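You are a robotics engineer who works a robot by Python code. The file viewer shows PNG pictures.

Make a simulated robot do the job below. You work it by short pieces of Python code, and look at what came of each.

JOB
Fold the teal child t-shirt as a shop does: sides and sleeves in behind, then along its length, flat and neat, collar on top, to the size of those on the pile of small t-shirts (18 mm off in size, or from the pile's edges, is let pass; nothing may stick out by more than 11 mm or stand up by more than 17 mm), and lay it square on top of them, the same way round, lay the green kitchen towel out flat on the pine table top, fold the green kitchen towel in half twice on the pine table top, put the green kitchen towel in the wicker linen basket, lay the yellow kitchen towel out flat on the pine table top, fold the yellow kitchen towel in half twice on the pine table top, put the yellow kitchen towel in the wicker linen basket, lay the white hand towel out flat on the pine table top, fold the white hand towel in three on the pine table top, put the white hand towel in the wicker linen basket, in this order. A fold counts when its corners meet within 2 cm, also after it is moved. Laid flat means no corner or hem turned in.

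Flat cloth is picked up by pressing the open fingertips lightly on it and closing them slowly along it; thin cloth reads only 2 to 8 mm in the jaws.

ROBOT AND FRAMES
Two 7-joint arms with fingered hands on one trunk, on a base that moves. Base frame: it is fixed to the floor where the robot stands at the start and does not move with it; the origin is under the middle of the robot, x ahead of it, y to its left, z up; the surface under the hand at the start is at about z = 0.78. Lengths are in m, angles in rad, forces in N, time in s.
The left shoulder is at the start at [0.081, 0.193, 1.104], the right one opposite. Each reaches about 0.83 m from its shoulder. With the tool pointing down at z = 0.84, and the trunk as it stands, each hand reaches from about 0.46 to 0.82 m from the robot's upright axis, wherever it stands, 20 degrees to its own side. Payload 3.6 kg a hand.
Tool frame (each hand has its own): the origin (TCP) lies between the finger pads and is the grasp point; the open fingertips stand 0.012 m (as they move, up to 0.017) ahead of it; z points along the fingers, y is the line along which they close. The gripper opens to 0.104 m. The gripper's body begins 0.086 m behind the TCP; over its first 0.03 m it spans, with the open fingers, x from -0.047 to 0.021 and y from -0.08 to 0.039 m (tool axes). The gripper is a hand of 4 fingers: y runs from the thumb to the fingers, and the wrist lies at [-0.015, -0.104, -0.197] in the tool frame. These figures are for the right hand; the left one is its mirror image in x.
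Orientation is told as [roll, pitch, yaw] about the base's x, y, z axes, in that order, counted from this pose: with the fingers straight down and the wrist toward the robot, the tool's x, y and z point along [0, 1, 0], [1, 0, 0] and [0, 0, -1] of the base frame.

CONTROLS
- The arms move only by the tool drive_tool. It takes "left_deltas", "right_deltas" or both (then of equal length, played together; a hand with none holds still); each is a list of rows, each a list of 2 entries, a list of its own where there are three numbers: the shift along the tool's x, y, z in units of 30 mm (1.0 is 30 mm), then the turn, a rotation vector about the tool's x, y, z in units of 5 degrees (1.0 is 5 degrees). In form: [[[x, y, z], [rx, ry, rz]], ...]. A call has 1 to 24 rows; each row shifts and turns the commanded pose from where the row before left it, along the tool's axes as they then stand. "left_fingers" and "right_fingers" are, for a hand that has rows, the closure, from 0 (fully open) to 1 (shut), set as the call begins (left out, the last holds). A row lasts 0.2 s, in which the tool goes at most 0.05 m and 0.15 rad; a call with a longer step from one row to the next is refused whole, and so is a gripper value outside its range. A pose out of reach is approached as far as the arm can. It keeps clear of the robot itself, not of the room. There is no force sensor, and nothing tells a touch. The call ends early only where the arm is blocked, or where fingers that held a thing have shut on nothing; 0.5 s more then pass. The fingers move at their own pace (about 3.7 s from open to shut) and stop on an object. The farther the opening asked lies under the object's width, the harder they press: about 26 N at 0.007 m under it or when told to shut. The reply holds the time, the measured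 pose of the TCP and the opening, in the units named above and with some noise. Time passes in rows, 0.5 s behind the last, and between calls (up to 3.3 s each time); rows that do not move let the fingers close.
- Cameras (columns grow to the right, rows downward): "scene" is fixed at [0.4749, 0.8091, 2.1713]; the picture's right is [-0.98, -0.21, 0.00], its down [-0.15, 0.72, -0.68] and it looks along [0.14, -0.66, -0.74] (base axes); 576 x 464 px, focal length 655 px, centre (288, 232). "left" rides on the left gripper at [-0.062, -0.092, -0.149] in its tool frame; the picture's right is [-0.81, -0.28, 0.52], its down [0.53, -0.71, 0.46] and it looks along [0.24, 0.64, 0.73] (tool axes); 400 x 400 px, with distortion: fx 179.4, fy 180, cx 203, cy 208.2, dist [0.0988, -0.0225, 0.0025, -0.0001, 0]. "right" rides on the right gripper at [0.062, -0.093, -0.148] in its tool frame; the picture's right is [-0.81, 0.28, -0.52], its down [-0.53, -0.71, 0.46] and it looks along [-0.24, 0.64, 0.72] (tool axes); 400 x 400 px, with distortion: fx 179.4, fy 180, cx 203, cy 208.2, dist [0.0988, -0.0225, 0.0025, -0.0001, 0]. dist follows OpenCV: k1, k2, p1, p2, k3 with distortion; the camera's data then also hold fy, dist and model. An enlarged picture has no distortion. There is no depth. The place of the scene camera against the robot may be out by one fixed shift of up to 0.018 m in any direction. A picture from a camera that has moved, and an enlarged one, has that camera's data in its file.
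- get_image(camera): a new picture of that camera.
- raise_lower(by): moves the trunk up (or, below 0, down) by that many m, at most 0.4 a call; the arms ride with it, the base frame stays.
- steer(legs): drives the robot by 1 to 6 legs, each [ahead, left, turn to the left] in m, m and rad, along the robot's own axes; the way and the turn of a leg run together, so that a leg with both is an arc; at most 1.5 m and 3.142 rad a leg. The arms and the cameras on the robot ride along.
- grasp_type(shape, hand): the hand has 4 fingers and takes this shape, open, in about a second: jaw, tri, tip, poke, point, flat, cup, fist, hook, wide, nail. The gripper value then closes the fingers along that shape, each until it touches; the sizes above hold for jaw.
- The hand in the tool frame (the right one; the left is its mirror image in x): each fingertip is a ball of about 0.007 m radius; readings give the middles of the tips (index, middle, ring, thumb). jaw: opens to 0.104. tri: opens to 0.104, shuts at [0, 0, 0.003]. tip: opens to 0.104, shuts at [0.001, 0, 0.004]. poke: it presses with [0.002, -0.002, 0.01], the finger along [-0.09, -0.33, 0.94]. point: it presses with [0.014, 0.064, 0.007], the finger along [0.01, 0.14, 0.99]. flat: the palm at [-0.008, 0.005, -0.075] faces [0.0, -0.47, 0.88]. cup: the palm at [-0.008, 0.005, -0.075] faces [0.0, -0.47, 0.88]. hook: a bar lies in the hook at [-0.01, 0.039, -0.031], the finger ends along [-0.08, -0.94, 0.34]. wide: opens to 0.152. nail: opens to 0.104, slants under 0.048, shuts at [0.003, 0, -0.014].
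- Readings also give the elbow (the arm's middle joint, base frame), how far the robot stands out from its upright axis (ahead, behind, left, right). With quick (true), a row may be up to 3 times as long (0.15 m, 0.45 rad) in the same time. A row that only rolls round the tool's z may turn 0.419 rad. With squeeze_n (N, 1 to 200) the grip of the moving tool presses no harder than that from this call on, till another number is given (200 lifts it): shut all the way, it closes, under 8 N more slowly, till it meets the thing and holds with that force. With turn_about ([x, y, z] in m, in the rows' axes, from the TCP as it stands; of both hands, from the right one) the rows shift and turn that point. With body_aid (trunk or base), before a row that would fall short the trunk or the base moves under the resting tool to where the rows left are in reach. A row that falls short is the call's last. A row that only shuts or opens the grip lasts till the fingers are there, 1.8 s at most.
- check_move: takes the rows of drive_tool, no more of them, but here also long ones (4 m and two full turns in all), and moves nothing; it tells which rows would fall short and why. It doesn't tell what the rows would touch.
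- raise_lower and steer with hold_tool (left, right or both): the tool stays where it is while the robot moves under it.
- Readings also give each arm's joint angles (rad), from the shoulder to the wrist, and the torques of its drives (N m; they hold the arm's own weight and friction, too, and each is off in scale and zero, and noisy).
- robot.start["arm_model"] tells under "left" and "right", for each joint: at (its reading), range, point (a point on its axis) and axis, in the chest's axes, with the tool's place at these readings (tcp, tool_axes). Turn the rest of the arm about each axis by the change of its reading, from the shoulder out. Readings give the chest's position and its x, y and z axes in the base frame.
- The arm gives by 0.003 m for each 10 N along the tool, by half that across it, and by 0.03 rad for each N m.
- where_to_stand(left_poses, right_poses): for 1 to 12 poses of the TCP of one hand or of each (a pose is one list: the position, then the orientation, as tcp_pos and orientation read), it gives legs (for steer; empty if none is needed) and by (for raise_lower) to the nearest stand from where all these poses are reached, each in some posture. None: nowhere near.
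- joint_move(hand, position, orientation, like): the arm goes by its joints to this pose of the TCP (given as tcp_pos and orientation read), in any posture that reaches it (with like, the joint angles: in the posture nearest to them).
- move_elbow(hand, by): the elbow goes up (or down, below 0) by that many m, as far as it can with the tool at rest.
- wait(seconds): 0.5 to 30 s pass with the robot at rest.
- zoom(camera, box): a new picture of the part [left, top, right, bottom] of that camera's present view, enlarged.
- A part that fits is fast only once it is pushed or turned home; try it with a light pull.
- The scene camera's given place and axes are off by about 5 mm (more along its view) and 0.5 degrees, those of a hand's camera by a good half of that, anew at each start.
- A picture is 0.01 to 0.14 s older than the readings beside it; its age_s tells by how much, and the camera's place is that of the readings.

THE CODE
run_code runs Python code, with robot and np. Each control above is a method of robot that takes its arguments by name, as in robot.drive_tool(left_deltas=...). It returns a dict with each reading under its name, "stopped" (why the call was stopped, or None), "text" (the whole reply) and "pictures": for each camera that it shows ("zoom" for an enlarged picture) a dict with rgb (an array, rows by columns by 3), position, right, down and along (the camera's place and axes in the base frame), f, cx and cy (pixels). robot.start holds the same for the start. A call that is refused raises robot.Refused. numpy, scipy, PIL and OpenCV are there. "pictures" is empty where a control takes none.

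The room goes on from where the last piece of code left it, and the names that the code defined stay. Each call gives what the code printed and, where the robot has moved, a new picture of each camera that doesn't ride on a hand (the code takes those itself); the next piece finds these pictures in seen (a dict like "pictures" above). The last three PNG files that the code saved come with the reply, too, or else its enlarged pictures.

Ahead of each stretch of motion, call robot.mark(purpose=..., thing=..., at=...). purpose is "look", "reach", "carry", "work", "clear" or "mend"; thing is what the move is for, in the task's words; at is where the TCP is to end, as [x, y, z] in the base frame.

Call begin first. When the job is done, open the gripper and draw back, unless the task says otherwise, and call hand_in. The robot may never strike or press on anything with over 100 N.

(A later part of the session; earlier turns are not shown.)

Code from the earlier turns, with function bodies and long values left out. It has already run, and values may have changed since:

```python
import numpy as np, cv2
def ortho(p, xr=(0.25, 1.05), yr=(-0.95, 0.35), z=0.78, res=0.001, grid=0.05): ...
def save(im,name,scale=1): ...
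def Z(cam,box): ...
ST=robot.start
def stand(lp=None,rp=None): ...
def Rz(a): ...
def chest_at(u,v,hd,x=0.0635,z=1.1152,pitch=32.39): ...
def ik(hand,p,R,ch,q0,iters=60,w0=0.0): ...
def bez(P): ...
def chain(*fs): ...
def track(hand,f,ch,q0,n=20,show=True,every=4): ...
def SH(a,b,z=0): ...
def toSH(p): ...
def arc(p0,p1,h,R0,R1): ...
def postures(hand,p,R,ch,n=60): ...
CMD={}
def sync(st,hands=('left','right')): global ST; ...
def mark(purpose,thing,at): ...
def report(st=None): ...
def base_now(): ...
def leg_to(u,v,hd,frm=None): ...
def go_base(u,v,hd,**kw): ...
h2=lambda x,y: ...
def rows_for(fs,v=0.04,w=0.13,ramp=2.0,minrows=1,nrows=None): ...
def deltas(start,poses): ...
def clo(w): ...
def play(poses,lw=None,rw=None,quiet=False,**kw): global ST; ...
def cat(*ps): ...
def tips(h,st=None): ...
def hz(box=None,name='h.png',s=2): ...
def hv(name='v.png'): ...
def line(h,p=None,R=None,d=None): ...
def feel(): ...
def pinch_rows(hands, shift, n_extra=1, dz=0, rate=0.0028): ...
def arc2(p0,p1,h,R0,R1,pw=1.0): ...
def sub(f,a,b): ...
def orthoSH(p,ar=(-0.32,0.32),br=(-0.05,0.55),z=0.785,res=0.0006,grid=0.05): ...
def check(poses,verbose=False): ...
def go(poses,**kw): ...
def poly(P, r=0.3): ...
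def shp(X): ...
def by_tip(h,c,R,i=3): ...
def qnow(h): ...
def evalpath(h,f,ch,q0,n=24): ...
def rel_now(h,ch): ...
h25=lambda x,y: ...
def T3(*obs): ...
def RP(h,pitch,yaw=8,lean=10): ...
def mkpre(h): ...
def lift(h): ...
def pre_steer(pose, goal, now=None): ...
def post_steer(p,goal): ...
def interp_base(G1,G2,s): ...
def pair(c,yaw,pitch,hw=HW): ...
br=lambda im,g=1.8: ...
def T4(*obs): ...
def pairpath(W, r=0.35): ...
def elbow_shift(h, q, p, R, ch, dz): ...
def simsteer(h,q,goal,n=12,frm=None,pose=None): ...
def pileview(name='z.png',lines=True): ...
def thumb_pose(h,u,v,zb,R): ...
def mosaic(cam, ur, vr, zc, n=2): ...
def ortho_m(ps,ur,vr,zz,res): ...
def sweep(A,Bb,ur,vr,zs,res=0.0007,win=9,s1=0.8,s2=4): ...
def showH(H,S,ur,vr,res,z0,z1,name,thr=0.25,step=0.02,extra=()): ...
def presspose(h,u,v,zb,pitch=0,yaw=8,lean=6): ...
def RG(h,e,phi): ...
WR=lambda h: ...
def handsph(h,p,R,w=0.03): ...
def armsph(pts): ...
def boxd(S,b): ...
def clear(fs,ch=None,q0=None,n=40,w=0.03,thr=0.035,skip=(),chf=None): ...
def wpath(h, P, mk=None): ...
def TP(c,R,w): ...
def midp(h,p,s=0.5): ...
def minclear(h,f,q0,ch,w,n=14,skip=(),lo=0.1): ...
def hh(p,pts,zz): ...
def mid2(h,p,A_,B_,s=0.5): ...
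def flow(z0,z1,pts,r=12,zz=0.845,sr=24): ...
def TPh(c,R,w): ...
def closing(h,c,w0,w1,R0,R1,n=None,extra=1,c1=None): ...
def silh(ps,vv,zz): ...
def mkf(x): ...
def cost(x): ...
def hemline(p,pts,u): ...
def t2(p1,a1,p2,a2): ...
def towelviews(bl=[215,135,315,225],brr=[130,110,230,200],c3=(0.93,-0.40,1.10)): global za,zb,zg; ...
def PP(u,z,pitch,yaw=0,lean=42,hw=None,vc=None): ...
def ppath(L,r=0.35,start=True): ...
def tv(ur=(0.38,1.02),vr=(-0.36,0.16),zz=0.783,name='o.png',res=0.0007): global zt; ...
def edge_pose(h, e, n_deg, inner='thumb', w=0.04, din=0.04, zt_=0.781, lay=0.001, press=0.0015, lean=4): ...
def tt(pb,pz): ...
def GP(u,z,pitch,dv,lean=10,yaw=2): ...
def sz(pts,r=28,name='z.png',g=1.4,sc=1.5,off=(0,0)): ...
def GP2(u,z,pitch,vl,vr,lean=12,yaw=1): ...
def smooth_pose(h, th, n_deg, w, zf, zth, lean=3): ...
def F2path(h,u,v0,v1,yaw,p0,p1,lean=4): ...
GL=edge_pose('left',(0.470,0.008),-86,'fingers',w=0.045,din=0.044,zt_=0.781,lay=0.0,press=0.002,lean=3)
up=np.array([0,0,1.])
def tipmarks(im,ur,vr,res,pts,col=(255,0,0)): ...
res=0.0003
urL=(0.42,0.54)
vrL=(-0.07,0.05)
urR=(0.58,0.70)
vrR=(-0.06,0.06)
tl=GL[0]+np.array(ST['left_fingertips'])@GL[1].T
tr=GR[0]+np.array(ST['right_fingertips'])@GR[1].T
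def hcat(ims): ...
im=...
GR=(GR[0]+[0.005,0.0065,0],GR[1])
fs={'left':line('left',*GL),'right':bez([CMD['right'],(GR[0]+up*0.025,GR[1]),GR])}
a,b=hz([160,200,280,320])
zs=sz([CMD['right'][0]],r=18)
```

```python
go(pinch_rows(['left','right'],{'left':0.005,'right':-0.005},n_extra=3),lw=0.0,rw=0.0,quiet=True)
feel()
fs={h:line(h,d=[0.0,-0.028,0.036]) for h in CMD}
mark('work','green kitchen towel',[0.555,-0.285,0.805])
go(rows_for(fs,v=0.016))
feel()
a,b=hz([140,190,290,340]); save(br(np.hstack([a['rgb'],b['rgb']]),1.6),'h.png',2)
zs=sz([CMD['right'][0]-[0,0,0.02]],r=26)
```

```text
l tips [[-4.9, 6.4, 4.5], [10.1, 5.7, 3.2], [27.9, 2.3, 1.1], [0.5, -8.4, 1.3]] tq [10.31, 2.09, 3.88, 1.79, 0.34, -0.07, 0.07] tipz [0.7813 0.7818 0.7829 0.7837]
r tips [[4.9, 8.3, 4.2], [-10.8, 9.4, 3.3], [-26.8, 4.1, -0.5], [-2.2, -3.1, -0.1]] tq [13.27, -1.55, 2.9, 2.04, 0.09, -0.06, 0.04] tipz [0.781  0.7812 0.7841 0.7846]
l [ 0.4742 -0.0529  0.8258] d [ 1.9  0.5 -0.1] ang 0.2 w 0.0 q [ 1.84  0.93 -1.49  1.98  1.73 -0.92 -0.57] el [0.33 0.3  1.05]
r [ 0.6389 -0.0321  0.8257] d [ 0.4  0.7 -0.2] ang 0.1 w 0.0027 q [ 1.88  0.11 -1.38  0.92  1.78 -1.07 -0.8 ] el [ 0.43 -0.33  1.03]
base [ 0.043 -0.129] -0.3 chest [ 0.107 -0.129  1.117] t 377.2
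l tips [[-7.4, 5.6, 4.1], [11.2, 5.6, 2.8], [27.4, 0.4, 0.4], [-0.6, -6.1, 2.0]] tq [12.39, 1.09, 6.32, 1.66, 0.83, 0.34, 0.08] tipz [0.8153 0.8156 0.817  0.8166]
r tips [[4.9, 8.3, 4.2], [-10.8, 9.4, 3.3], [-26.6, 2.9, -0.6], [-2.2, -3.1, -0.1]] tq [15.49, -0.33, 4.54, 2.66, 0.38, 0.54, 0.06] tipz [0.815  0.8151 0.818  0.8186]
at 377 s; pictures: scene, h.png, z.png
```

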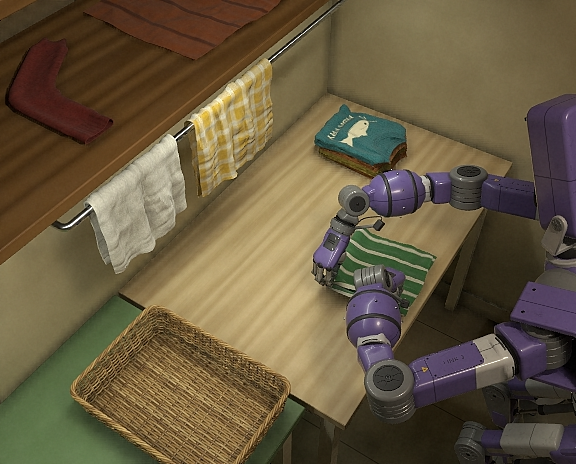

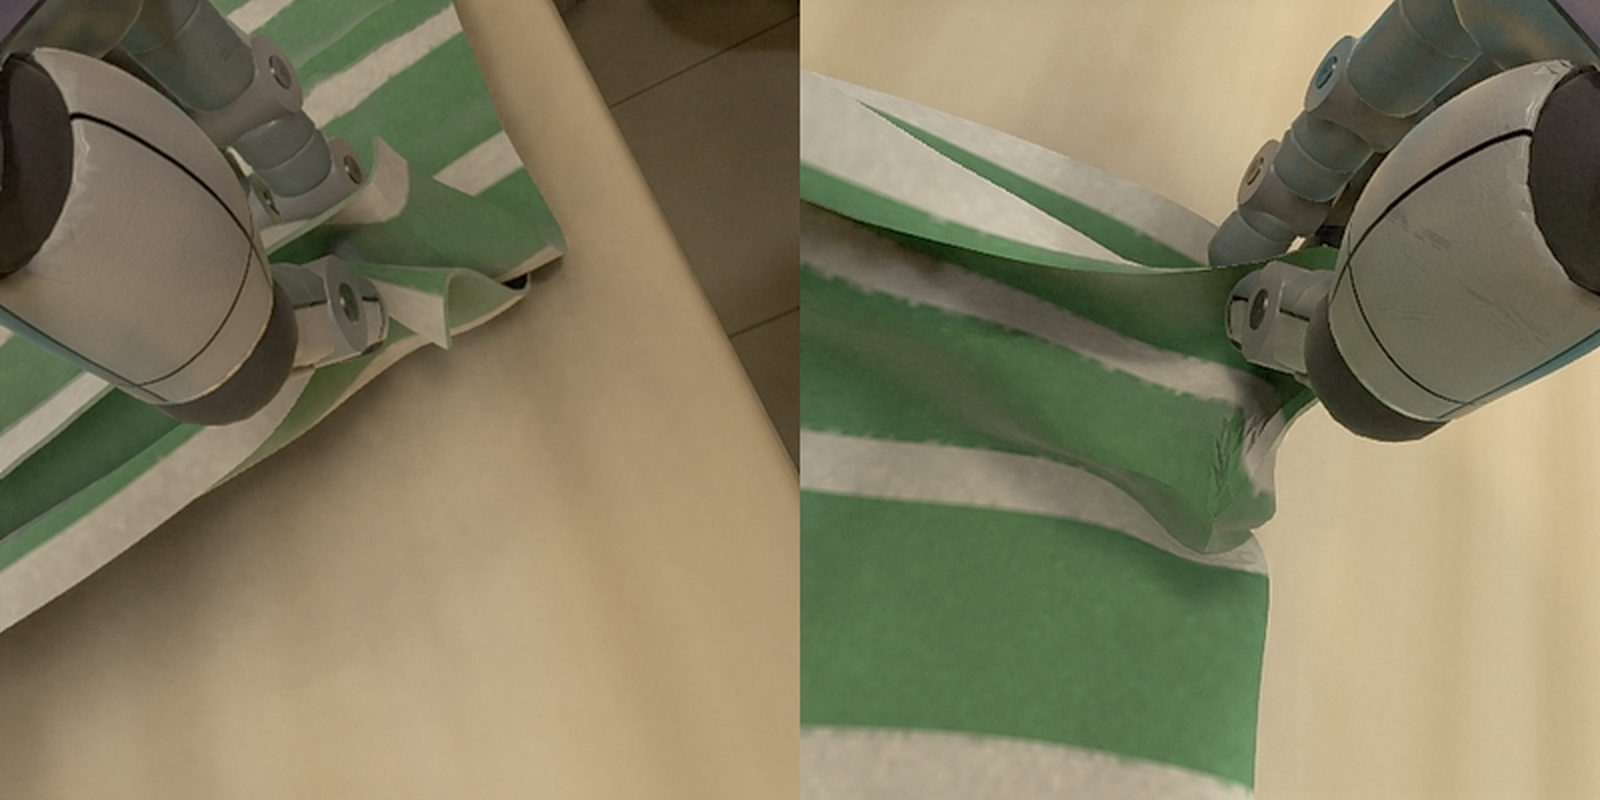

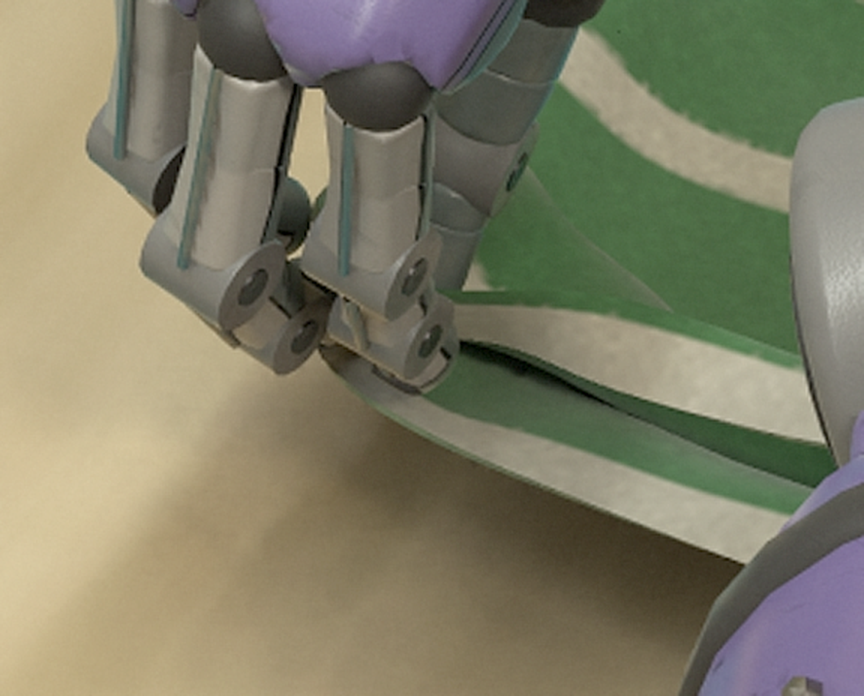

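```python
def RLf(p): return Rz(-86)@RP('left',p,0,3)
def RRf(p): return Rz(86)@RP('right',p,0,3)
fs={'left':poly([CMD['left'],(np.array([0.473,-0.145,0.915]),RLf(-8)),(np.array([0.473,-0.240,0.828]),RLf(-20))],0.3),
    'right':poly([CMD['right'],(np.array([0.641,-0.128,0.915]),RRf(8)),(np.array([0.643,-0.226,0.828]),RRf(20))],0.3)}
clear(fs,skip=('green','table'))
go(rows_for(fs,v=0.022))
a,b=hv()
tv((0.38,0.76),(-0.38,0.06),0.79,name='t.png',res=0.0005)
```

```text
left err 0.0 margin 0.51 (0.12, 4) q [ 2.05  0.13 -1.65  1.58  1.54 -1.18 -0.03] el [0.44 0.07 1.08] | 
right err 0.0 margin 0.51 (0.0, 2) q [ 1.68  0.57 -1.1   1.01  2.11 -1.24 -1.33] el [ 0.38 -0.47  1.  ] | 
  arms apart 0.059@0.00 #7 #12
l [ 0.4757 -0.2399  0.8292] d [2.7 0.1 1.2] ang 0.3 w 0.0 q [ 2.05  0.13 -1.66  1.57  1.54 -1.18 -0.03] el [0.44 0.07 1.08]
r [ 0.6434 -0.226   0.8278] d [ 0.4  0.  -0.2] ang 0.0 w 0.0023 q [ 1.69  0.57 -1.11  1.01  2.12 -1.24 -1.33] el [ 0.38 -0.47  1.  ]
base [ 0.043 -0.129] -0.3 chest [ 0.107 -0.129  1.117] t 380.6
at 381 s; pictures: scene, v.png, t.png
```

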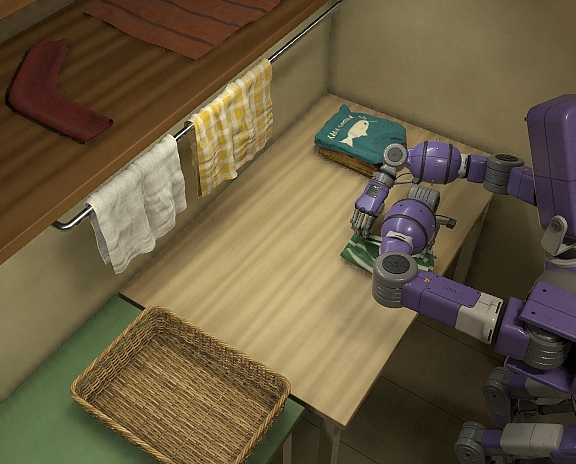

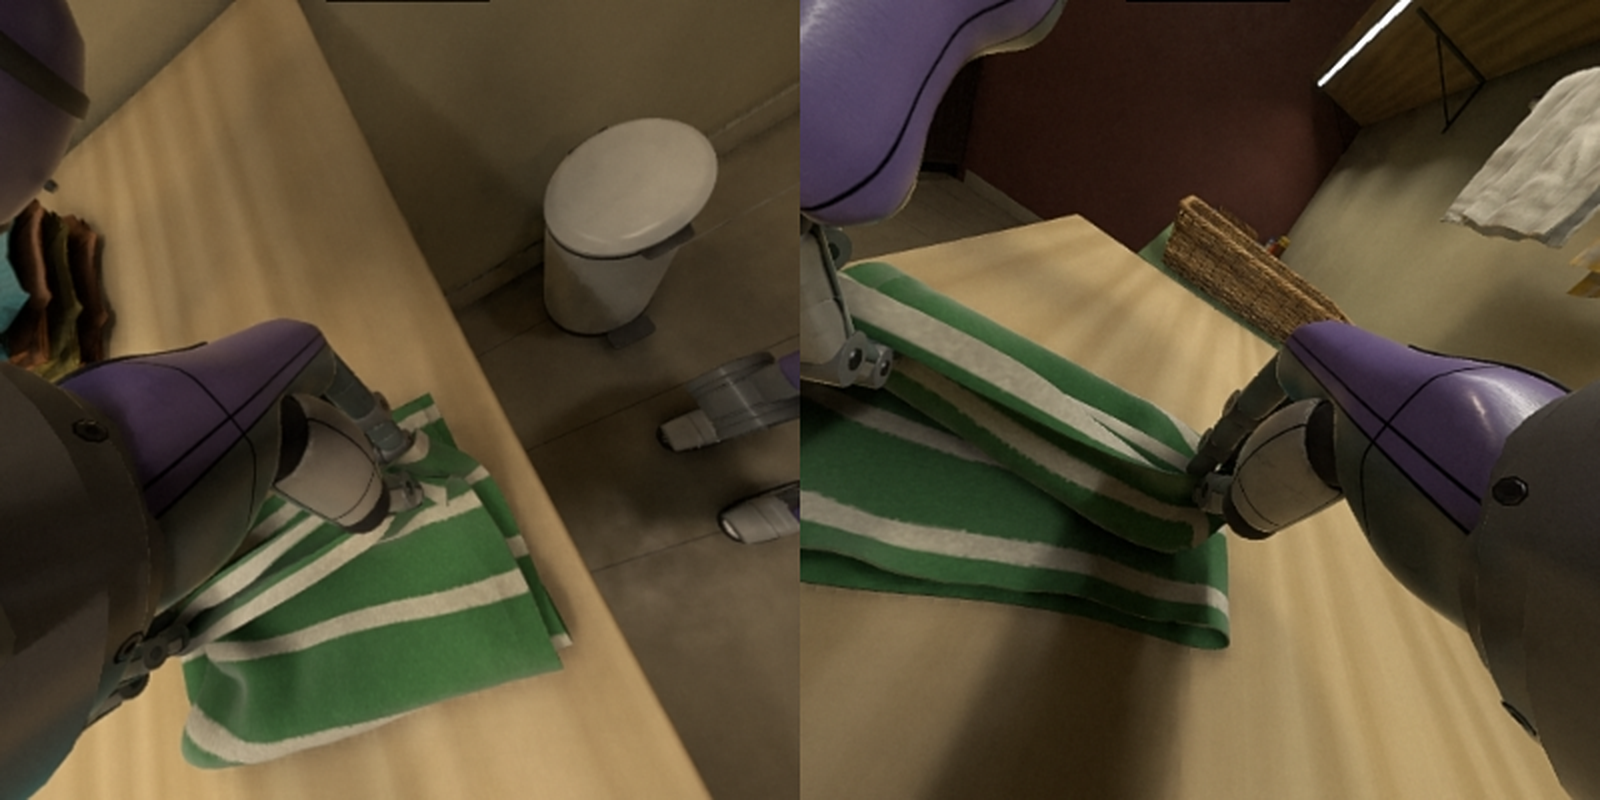

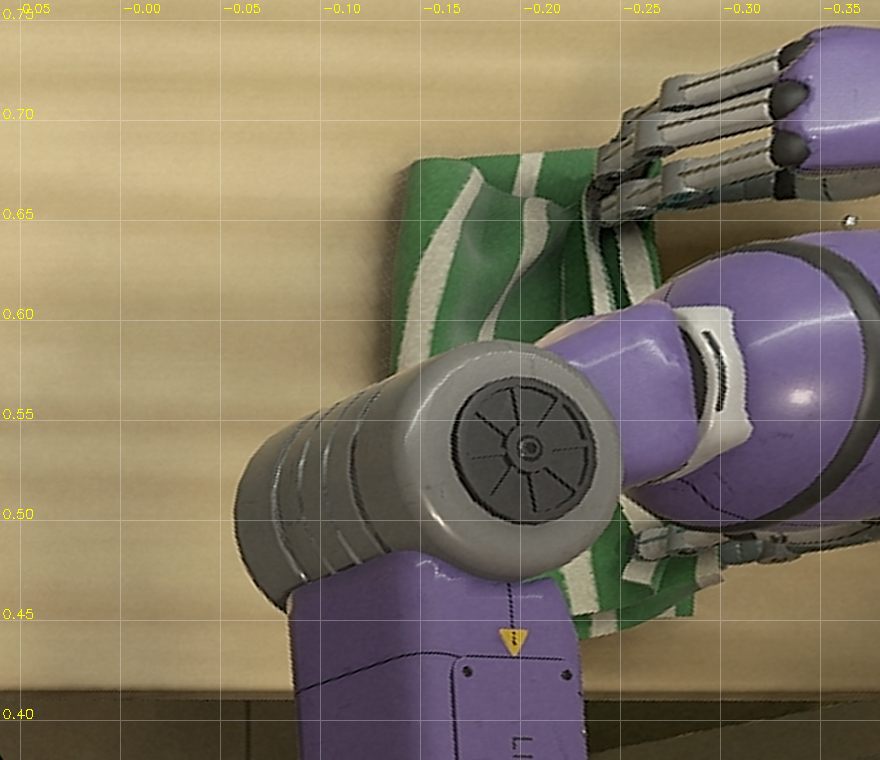

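```python
a=Z('left',[70,170,310,400]); b=Z('right',[0,110,240,350])
ur=(0.41,0.71); vr=(-0.34,-0.10); res=0.0005
save(hcat([br(ortho(a,ur,vr,0.784,res,0.02),1.5),br(ortho(a,ur,vr,0.797,res,0.02),1.5),br(ortho(b,ur,vr,0.784,res,0.02),1.5)]),'o.png',1.3)
a2=Z('left',[175,180,275,280]); save(br(a2['rgb'],1.7),'h.png',2)
zs=sz([[0.465,-0.27,0.81],[0.66,-0.21,0.81]],r=22)
```

```text
at 381 s; pictures: o.png, h.png, z.png
```

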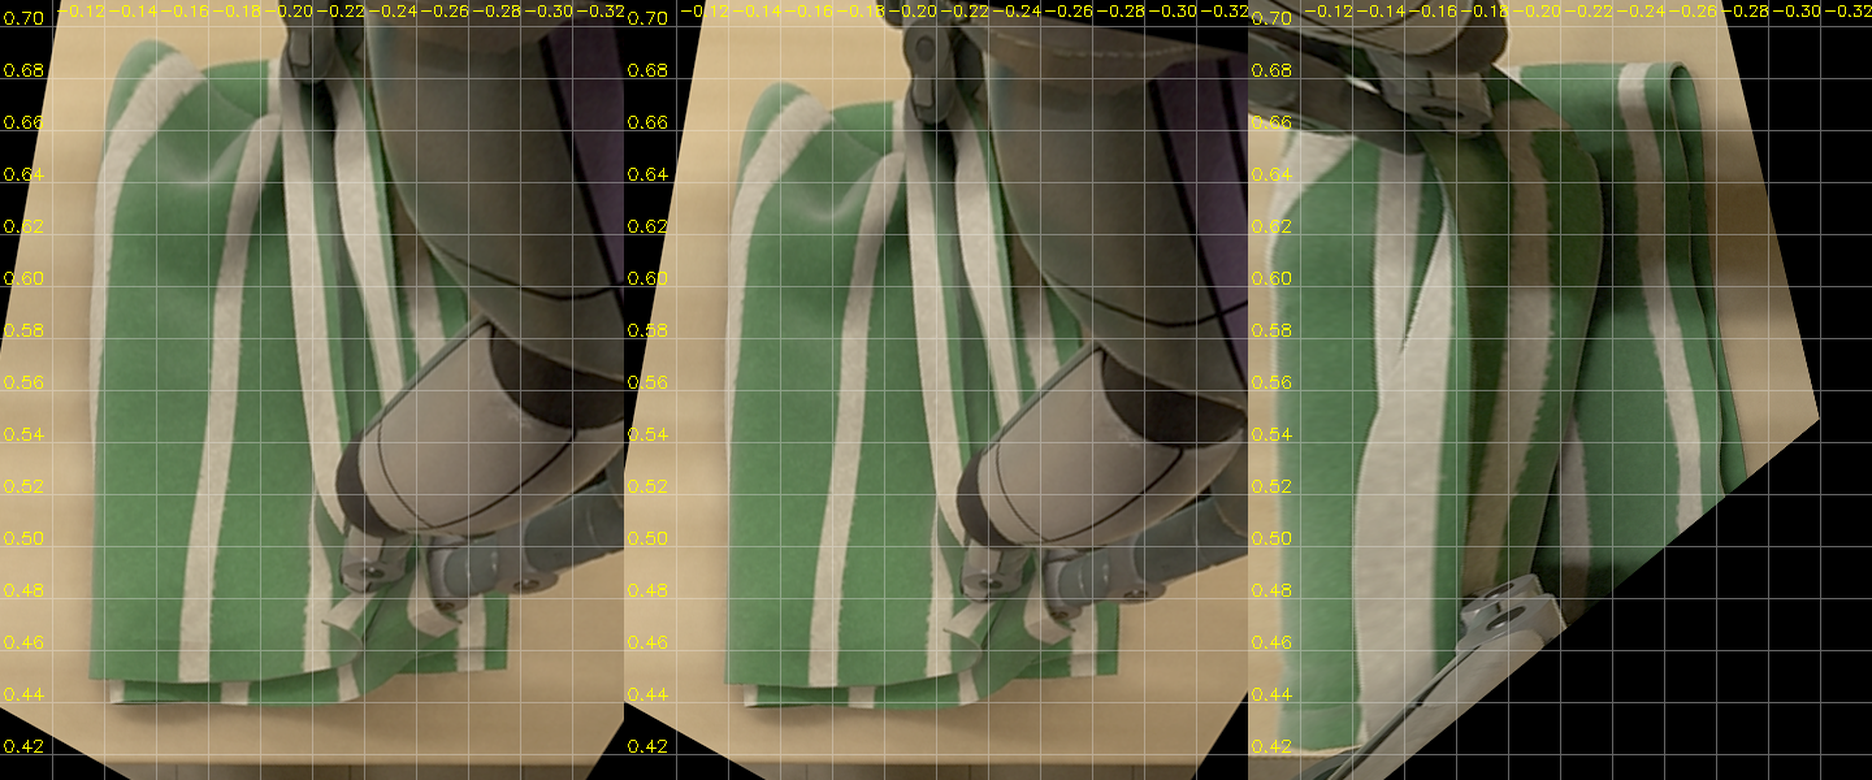

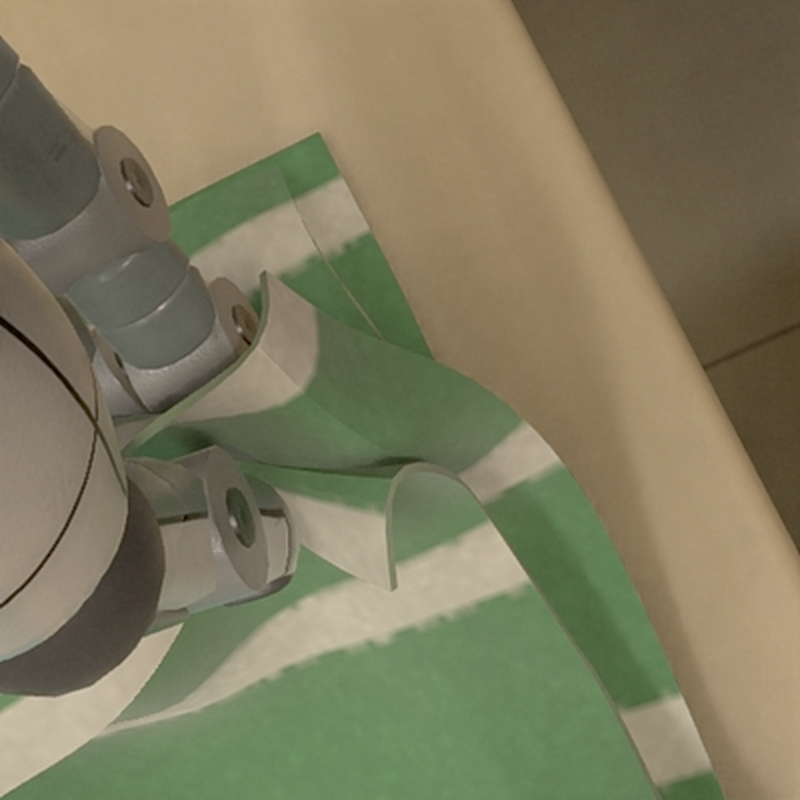

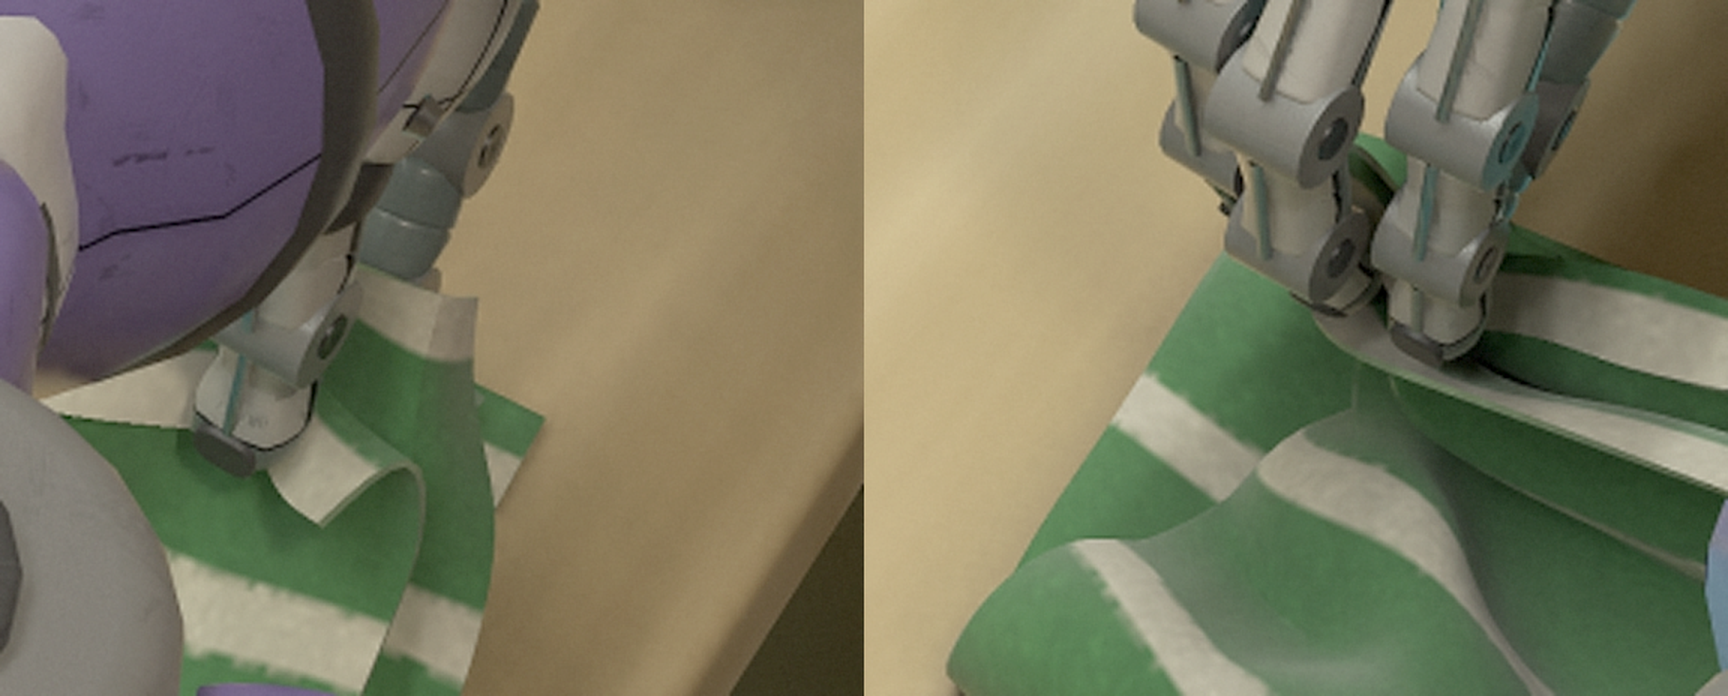

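```python
E={'left':(np.array([0.473,-0.260,0.8075]),RLf(-26)),'right':(np.array([0.645,-0.240,0.811]),RRf(26))}
fs={h:line(h,*E[h]) for h in E}
clear(fs,skip=('green','table'))
go(rows_for(fs,v=0.012),quiet=True)
a=Z('left',[70,170,310,400]); b=Z('right',[0,110,240,350])
save(hcat([br(ortho(a,ur,vr,0.784,res,0.02),1.5),br(ortho(a,ur,vr,0.797,res,0.02),1.5),br(ortho(b,ur,vr,0.784,res,0.02),1.5)]),'o.png',1.3)
a2=Z('left',[175,180,275,280]); b2=Z('right',[130,190,250,310]); save(br(np.hstack([a2['rgb'],b2['rgb']]),1.7),'h.png',2)
zs=sz([[0.465,-0.27,0.80],[0.66,-0.22,0.80]],r=22); report()
```

```text
left err 0.0 margin 0.38 (1.0, 2) q [ 2.04 -0.02 -1.7   1.42  1.55 -1.24 -0.04] el [0.43 0.03 1.07] | 
right err 0.0 margin 0.58 (1.0, 4) q [ 1.63  0.55 -1.05  0.88  2.2  -1.29 -1.49] el [ 0.37 -0.46  0.98] | 
  arms apart 0.057@1.00 #7 #12
l [ 0.4756 -0.2594  0.8083] d [2.6 0.6 0.8] ang 0.3 w 0.0 q [ 2.05 -0.02 -1.71  1.41  1.56 -1.23 -0.04] el [0.43 0.03 1.08]
r [ 0.6444 -0.2399  0.8109] d [-0.6  0.1 -0.1] ang 0.2 w 0.002 q [ 1.62  0.55 -1.04  0.88  2.19 -1.3  -1.49] el [ 0.37 -0.46  0.98]
base [ 0.043 -0.129] -0.3 chest [ 0.107 -0.129  1.118] t 382.1
at 382 s; pictures: scene, o.png, h.png, z.png
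```

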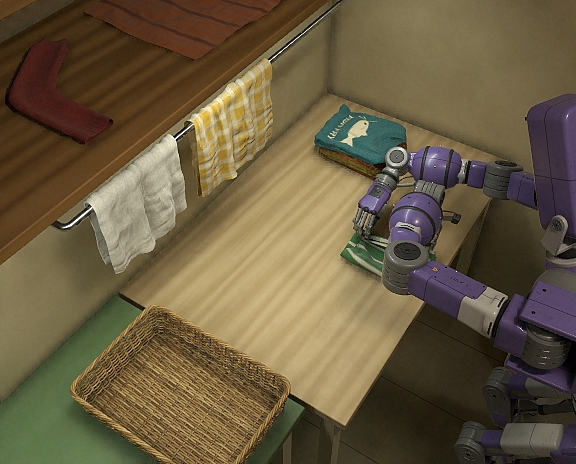

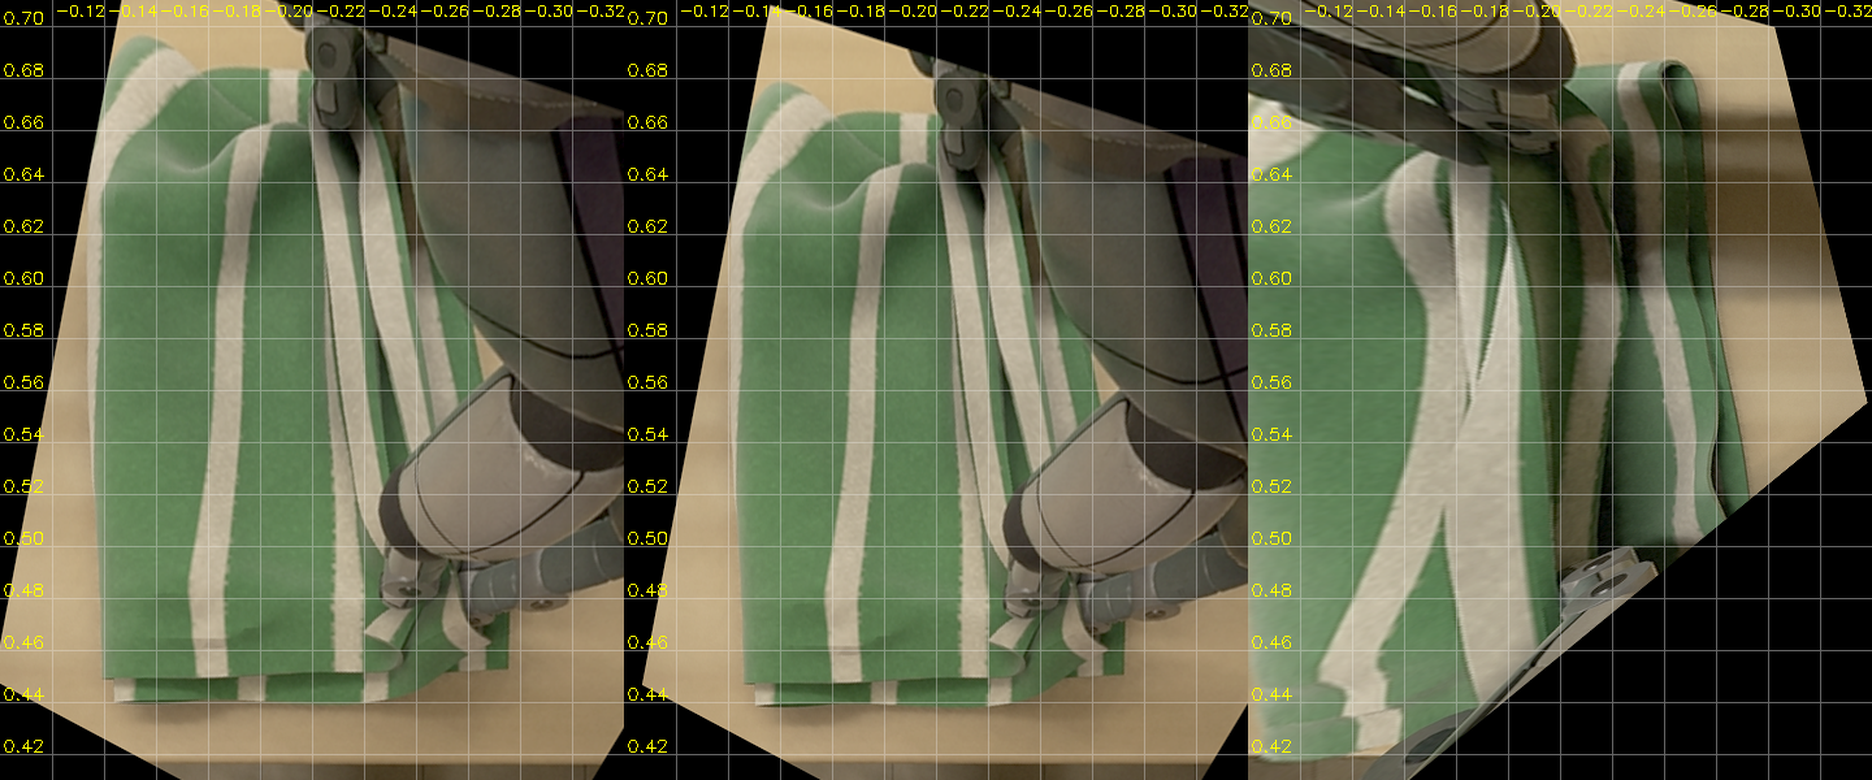

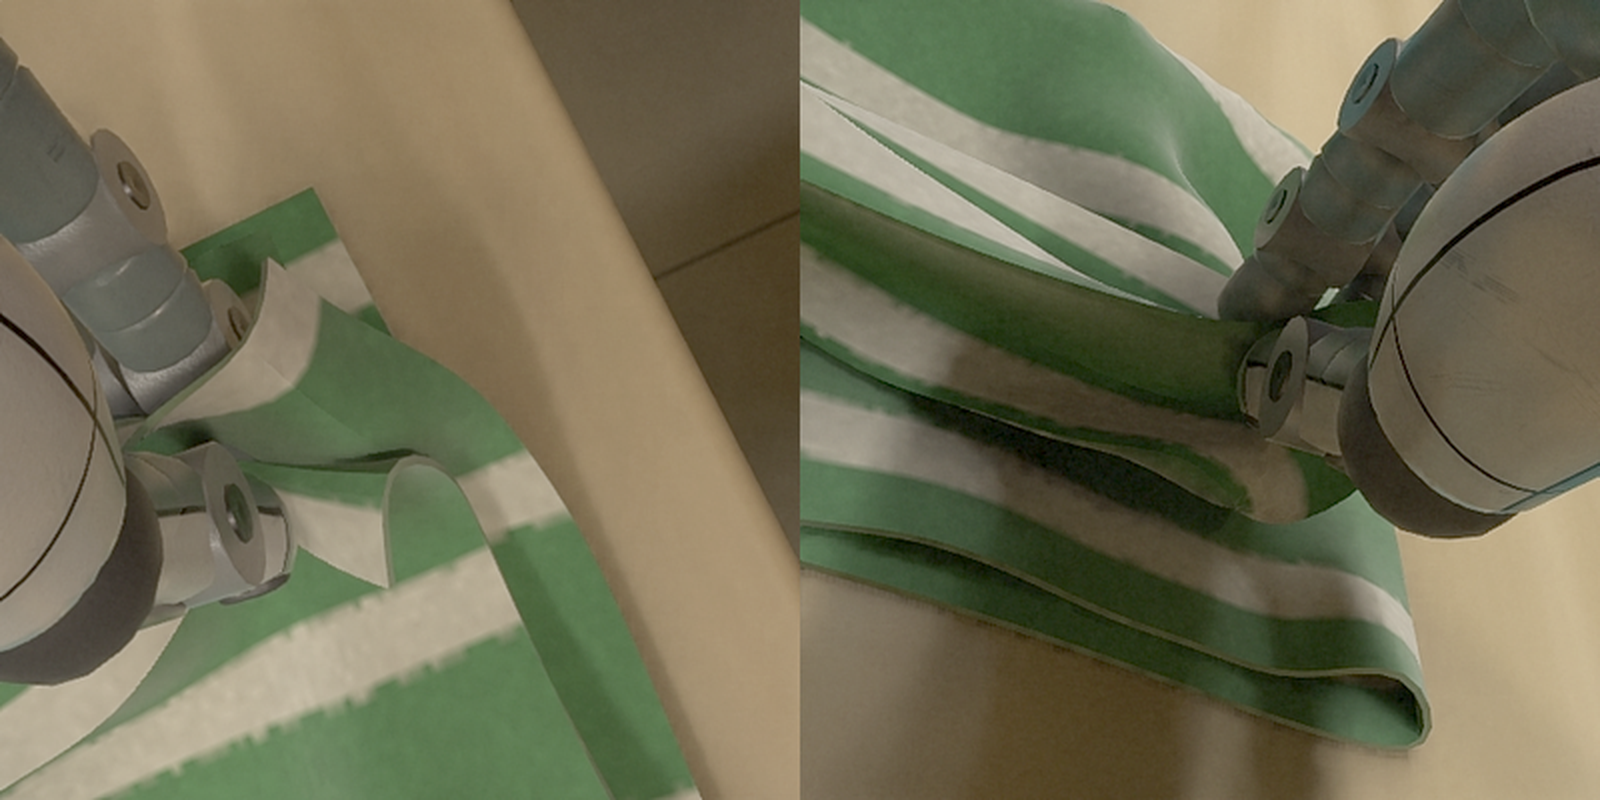

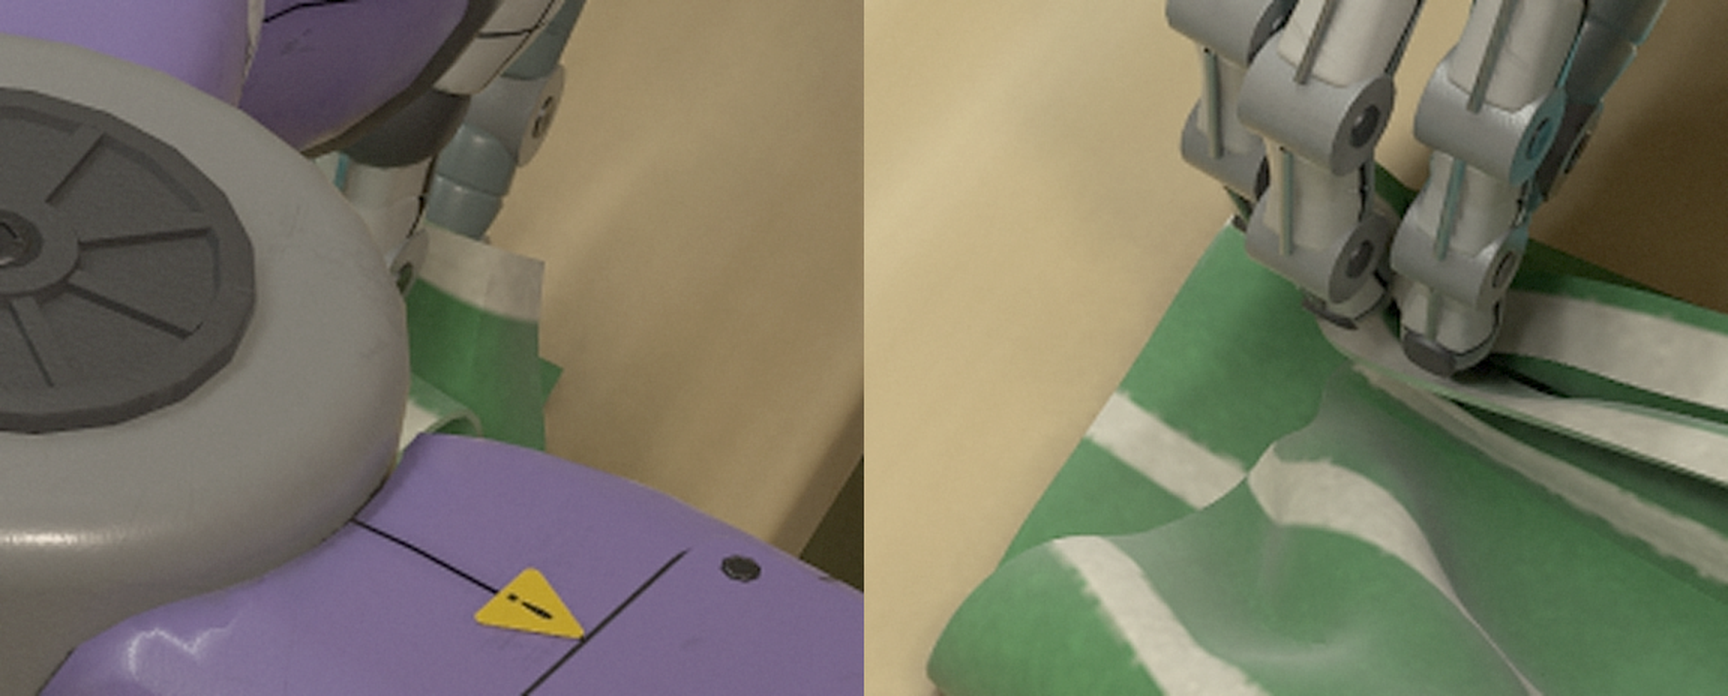

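```python
mark('clear','green kitchen towel',[0.555,-0.25,0.85])
fs={'left':bez([CMD['left'],(CMD['left'][0]+[0,-0.006,0.006],RLf(-14)),(CMD['left'][0]+[0,-0.008,0.012],RLf(-8))]),
    'right':bez([CMD['right'],(CMD['right'][0]+[0,-0.006,0.005],RRf(14)),(CMD['right'][0]+[0,-0.008,0.010],RRf(8))])}
go(rows_for(fs,nrows=8),lw=0.05,rw=0.05,quiet=True)
go(rows_for({h:line(h,d=[0,0,0.035]) for h in CMD},v=0.02))
a=Z('left',[70,150,320,400]); b=Z('right',[0,130,240,370])
save(br(np.hstack([a['rgb'],b['rgb']]),1.6),'h.png',2)
save(hcat([br(ortho(a,ur,vr,0.784,res,0.02),1.5),br(ortho(a,ur,vr,0.797,res,0.02),1.5),br(ortho(b,ur,vr,0.784,res,0.02),1.5)]),'o.png',1.3)
zs=sz([[0.465,-0.27,0.80],[0.66,-0.22,0.80]],r=22)
```

```text
l [ 0.4746 -0.267   0.8547] d [1.6 1.  0.2] ang 0.2 w 0.0503 q [ 2.04  0.19 -1.59  1.65  1.54 -1.04 -0.04] el [0.43 0.09 1.08]
r [ 0.6457 -0.2473  0.8565] d [0.7 0.7 0.5] ang 0.3 w 0.0499 q [ 1.83  0.59 -1.21  1.07  2.   -1.3  -1.15] el [ 0.39 -0.47  1.03]
base [ 0.043 -0.129] -0.3 chest [ 0.107 -0.129  1.117] t 385.1
at 385 s; pictures: scene, h.png, o.png, z.png
```

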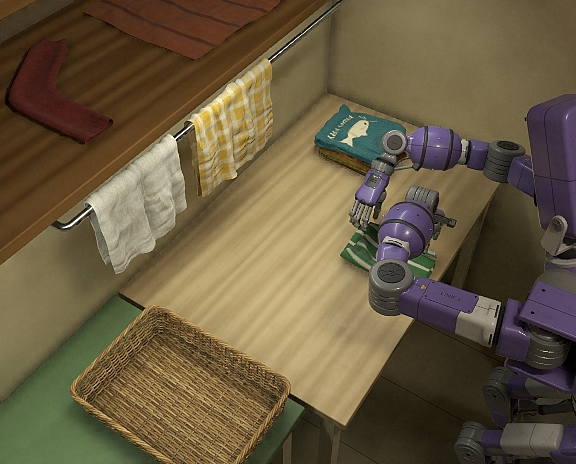

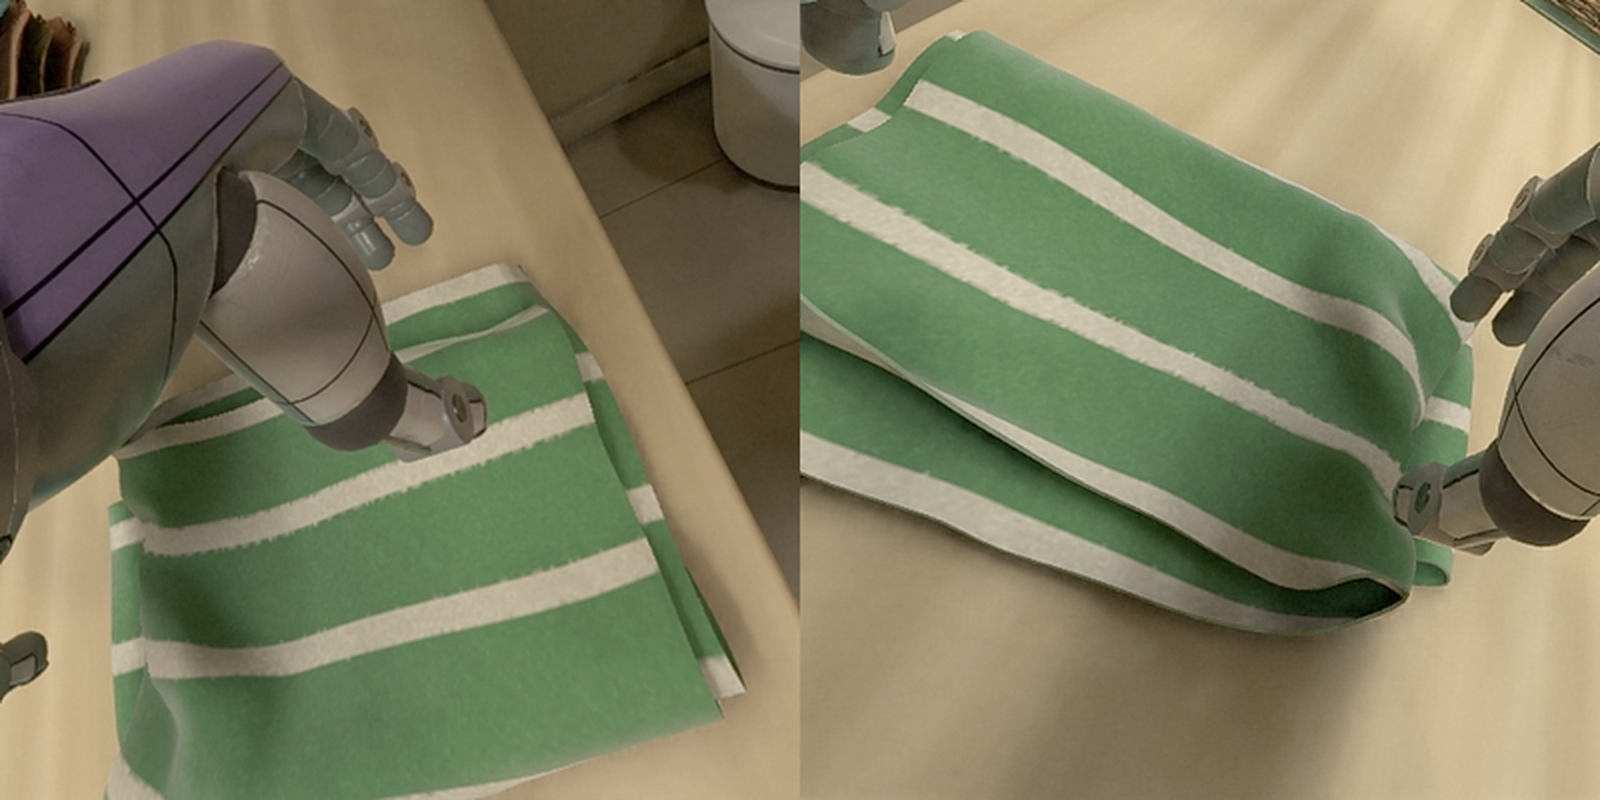

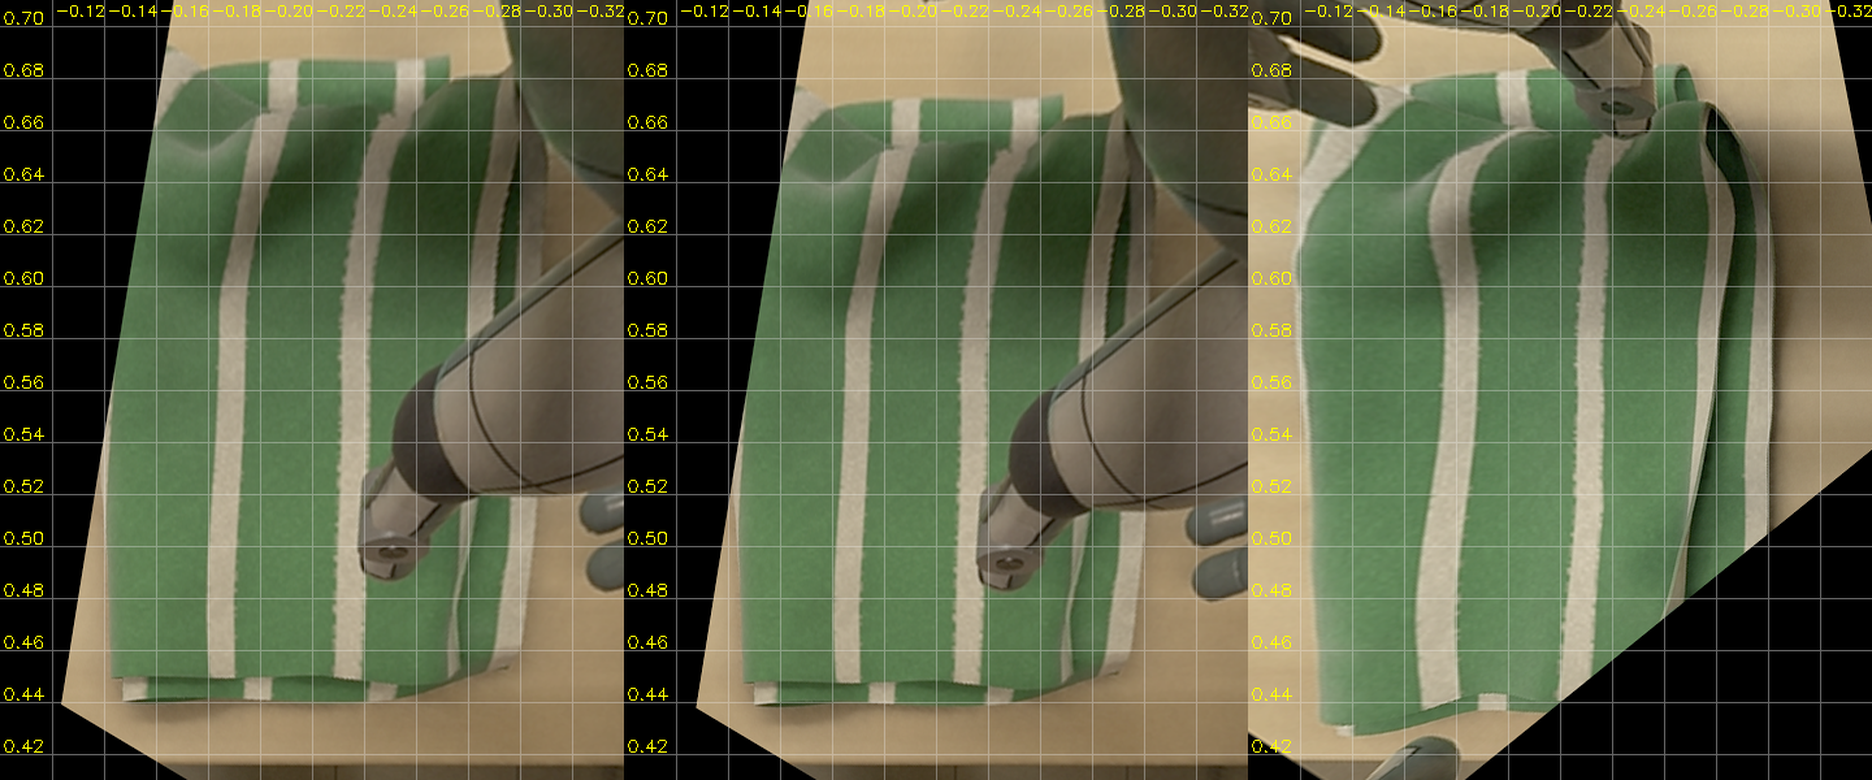

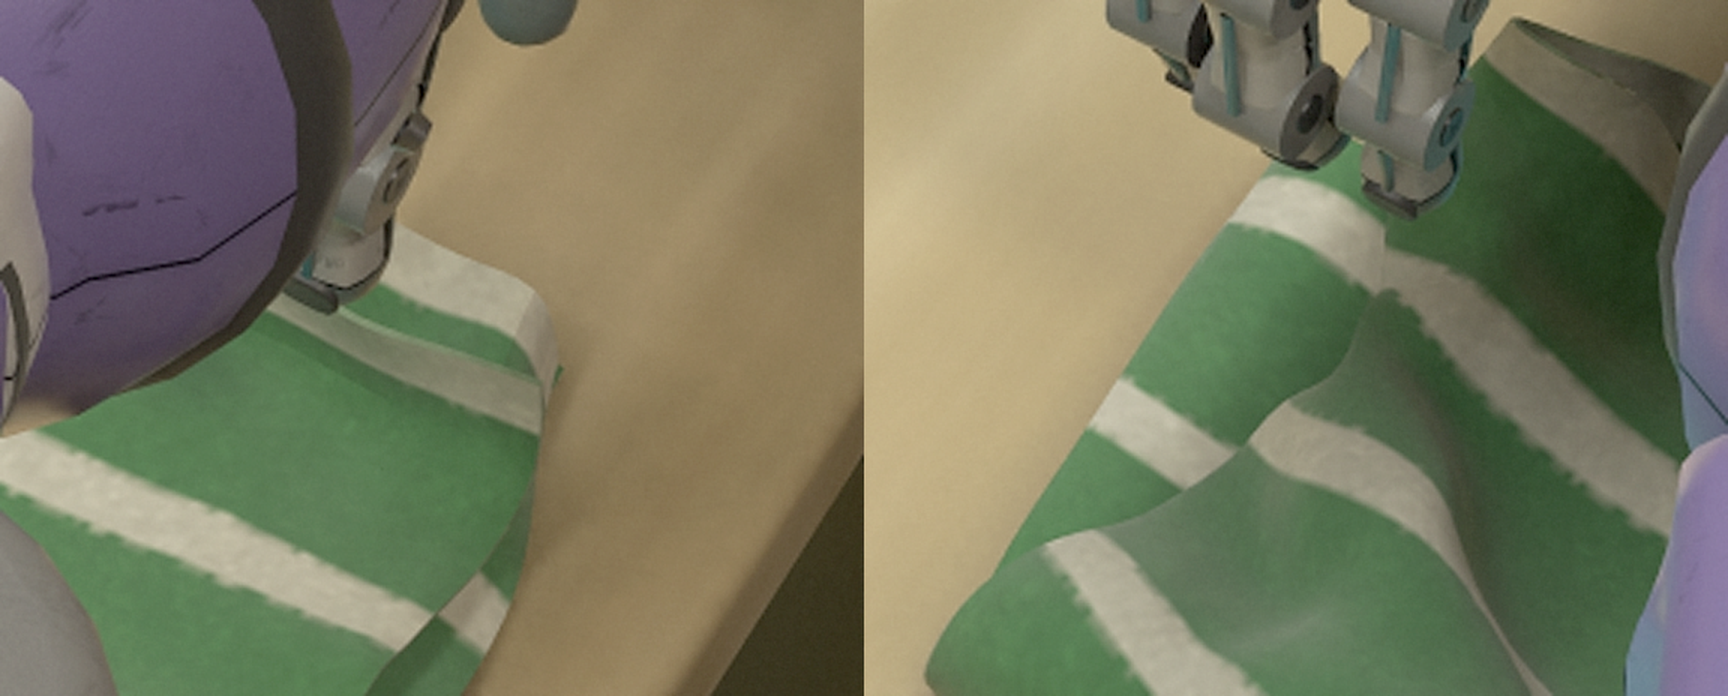

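```python
b2=Z('right',[140,250,220,330]); a2=Z('left',[190,215,270,295]); a3=Z('left',[70,260,150,340])
save(br(np.hstack([a2['rgb'],a3['rgb'],b2['rgb']]),1.7),'h.png',1.5)
zs=sz([[0.457,-0.29,0.79],[0.665,-0.275,0.80]],r=13)
```

```text
at 385 s; pictures: h.png, z.png
```

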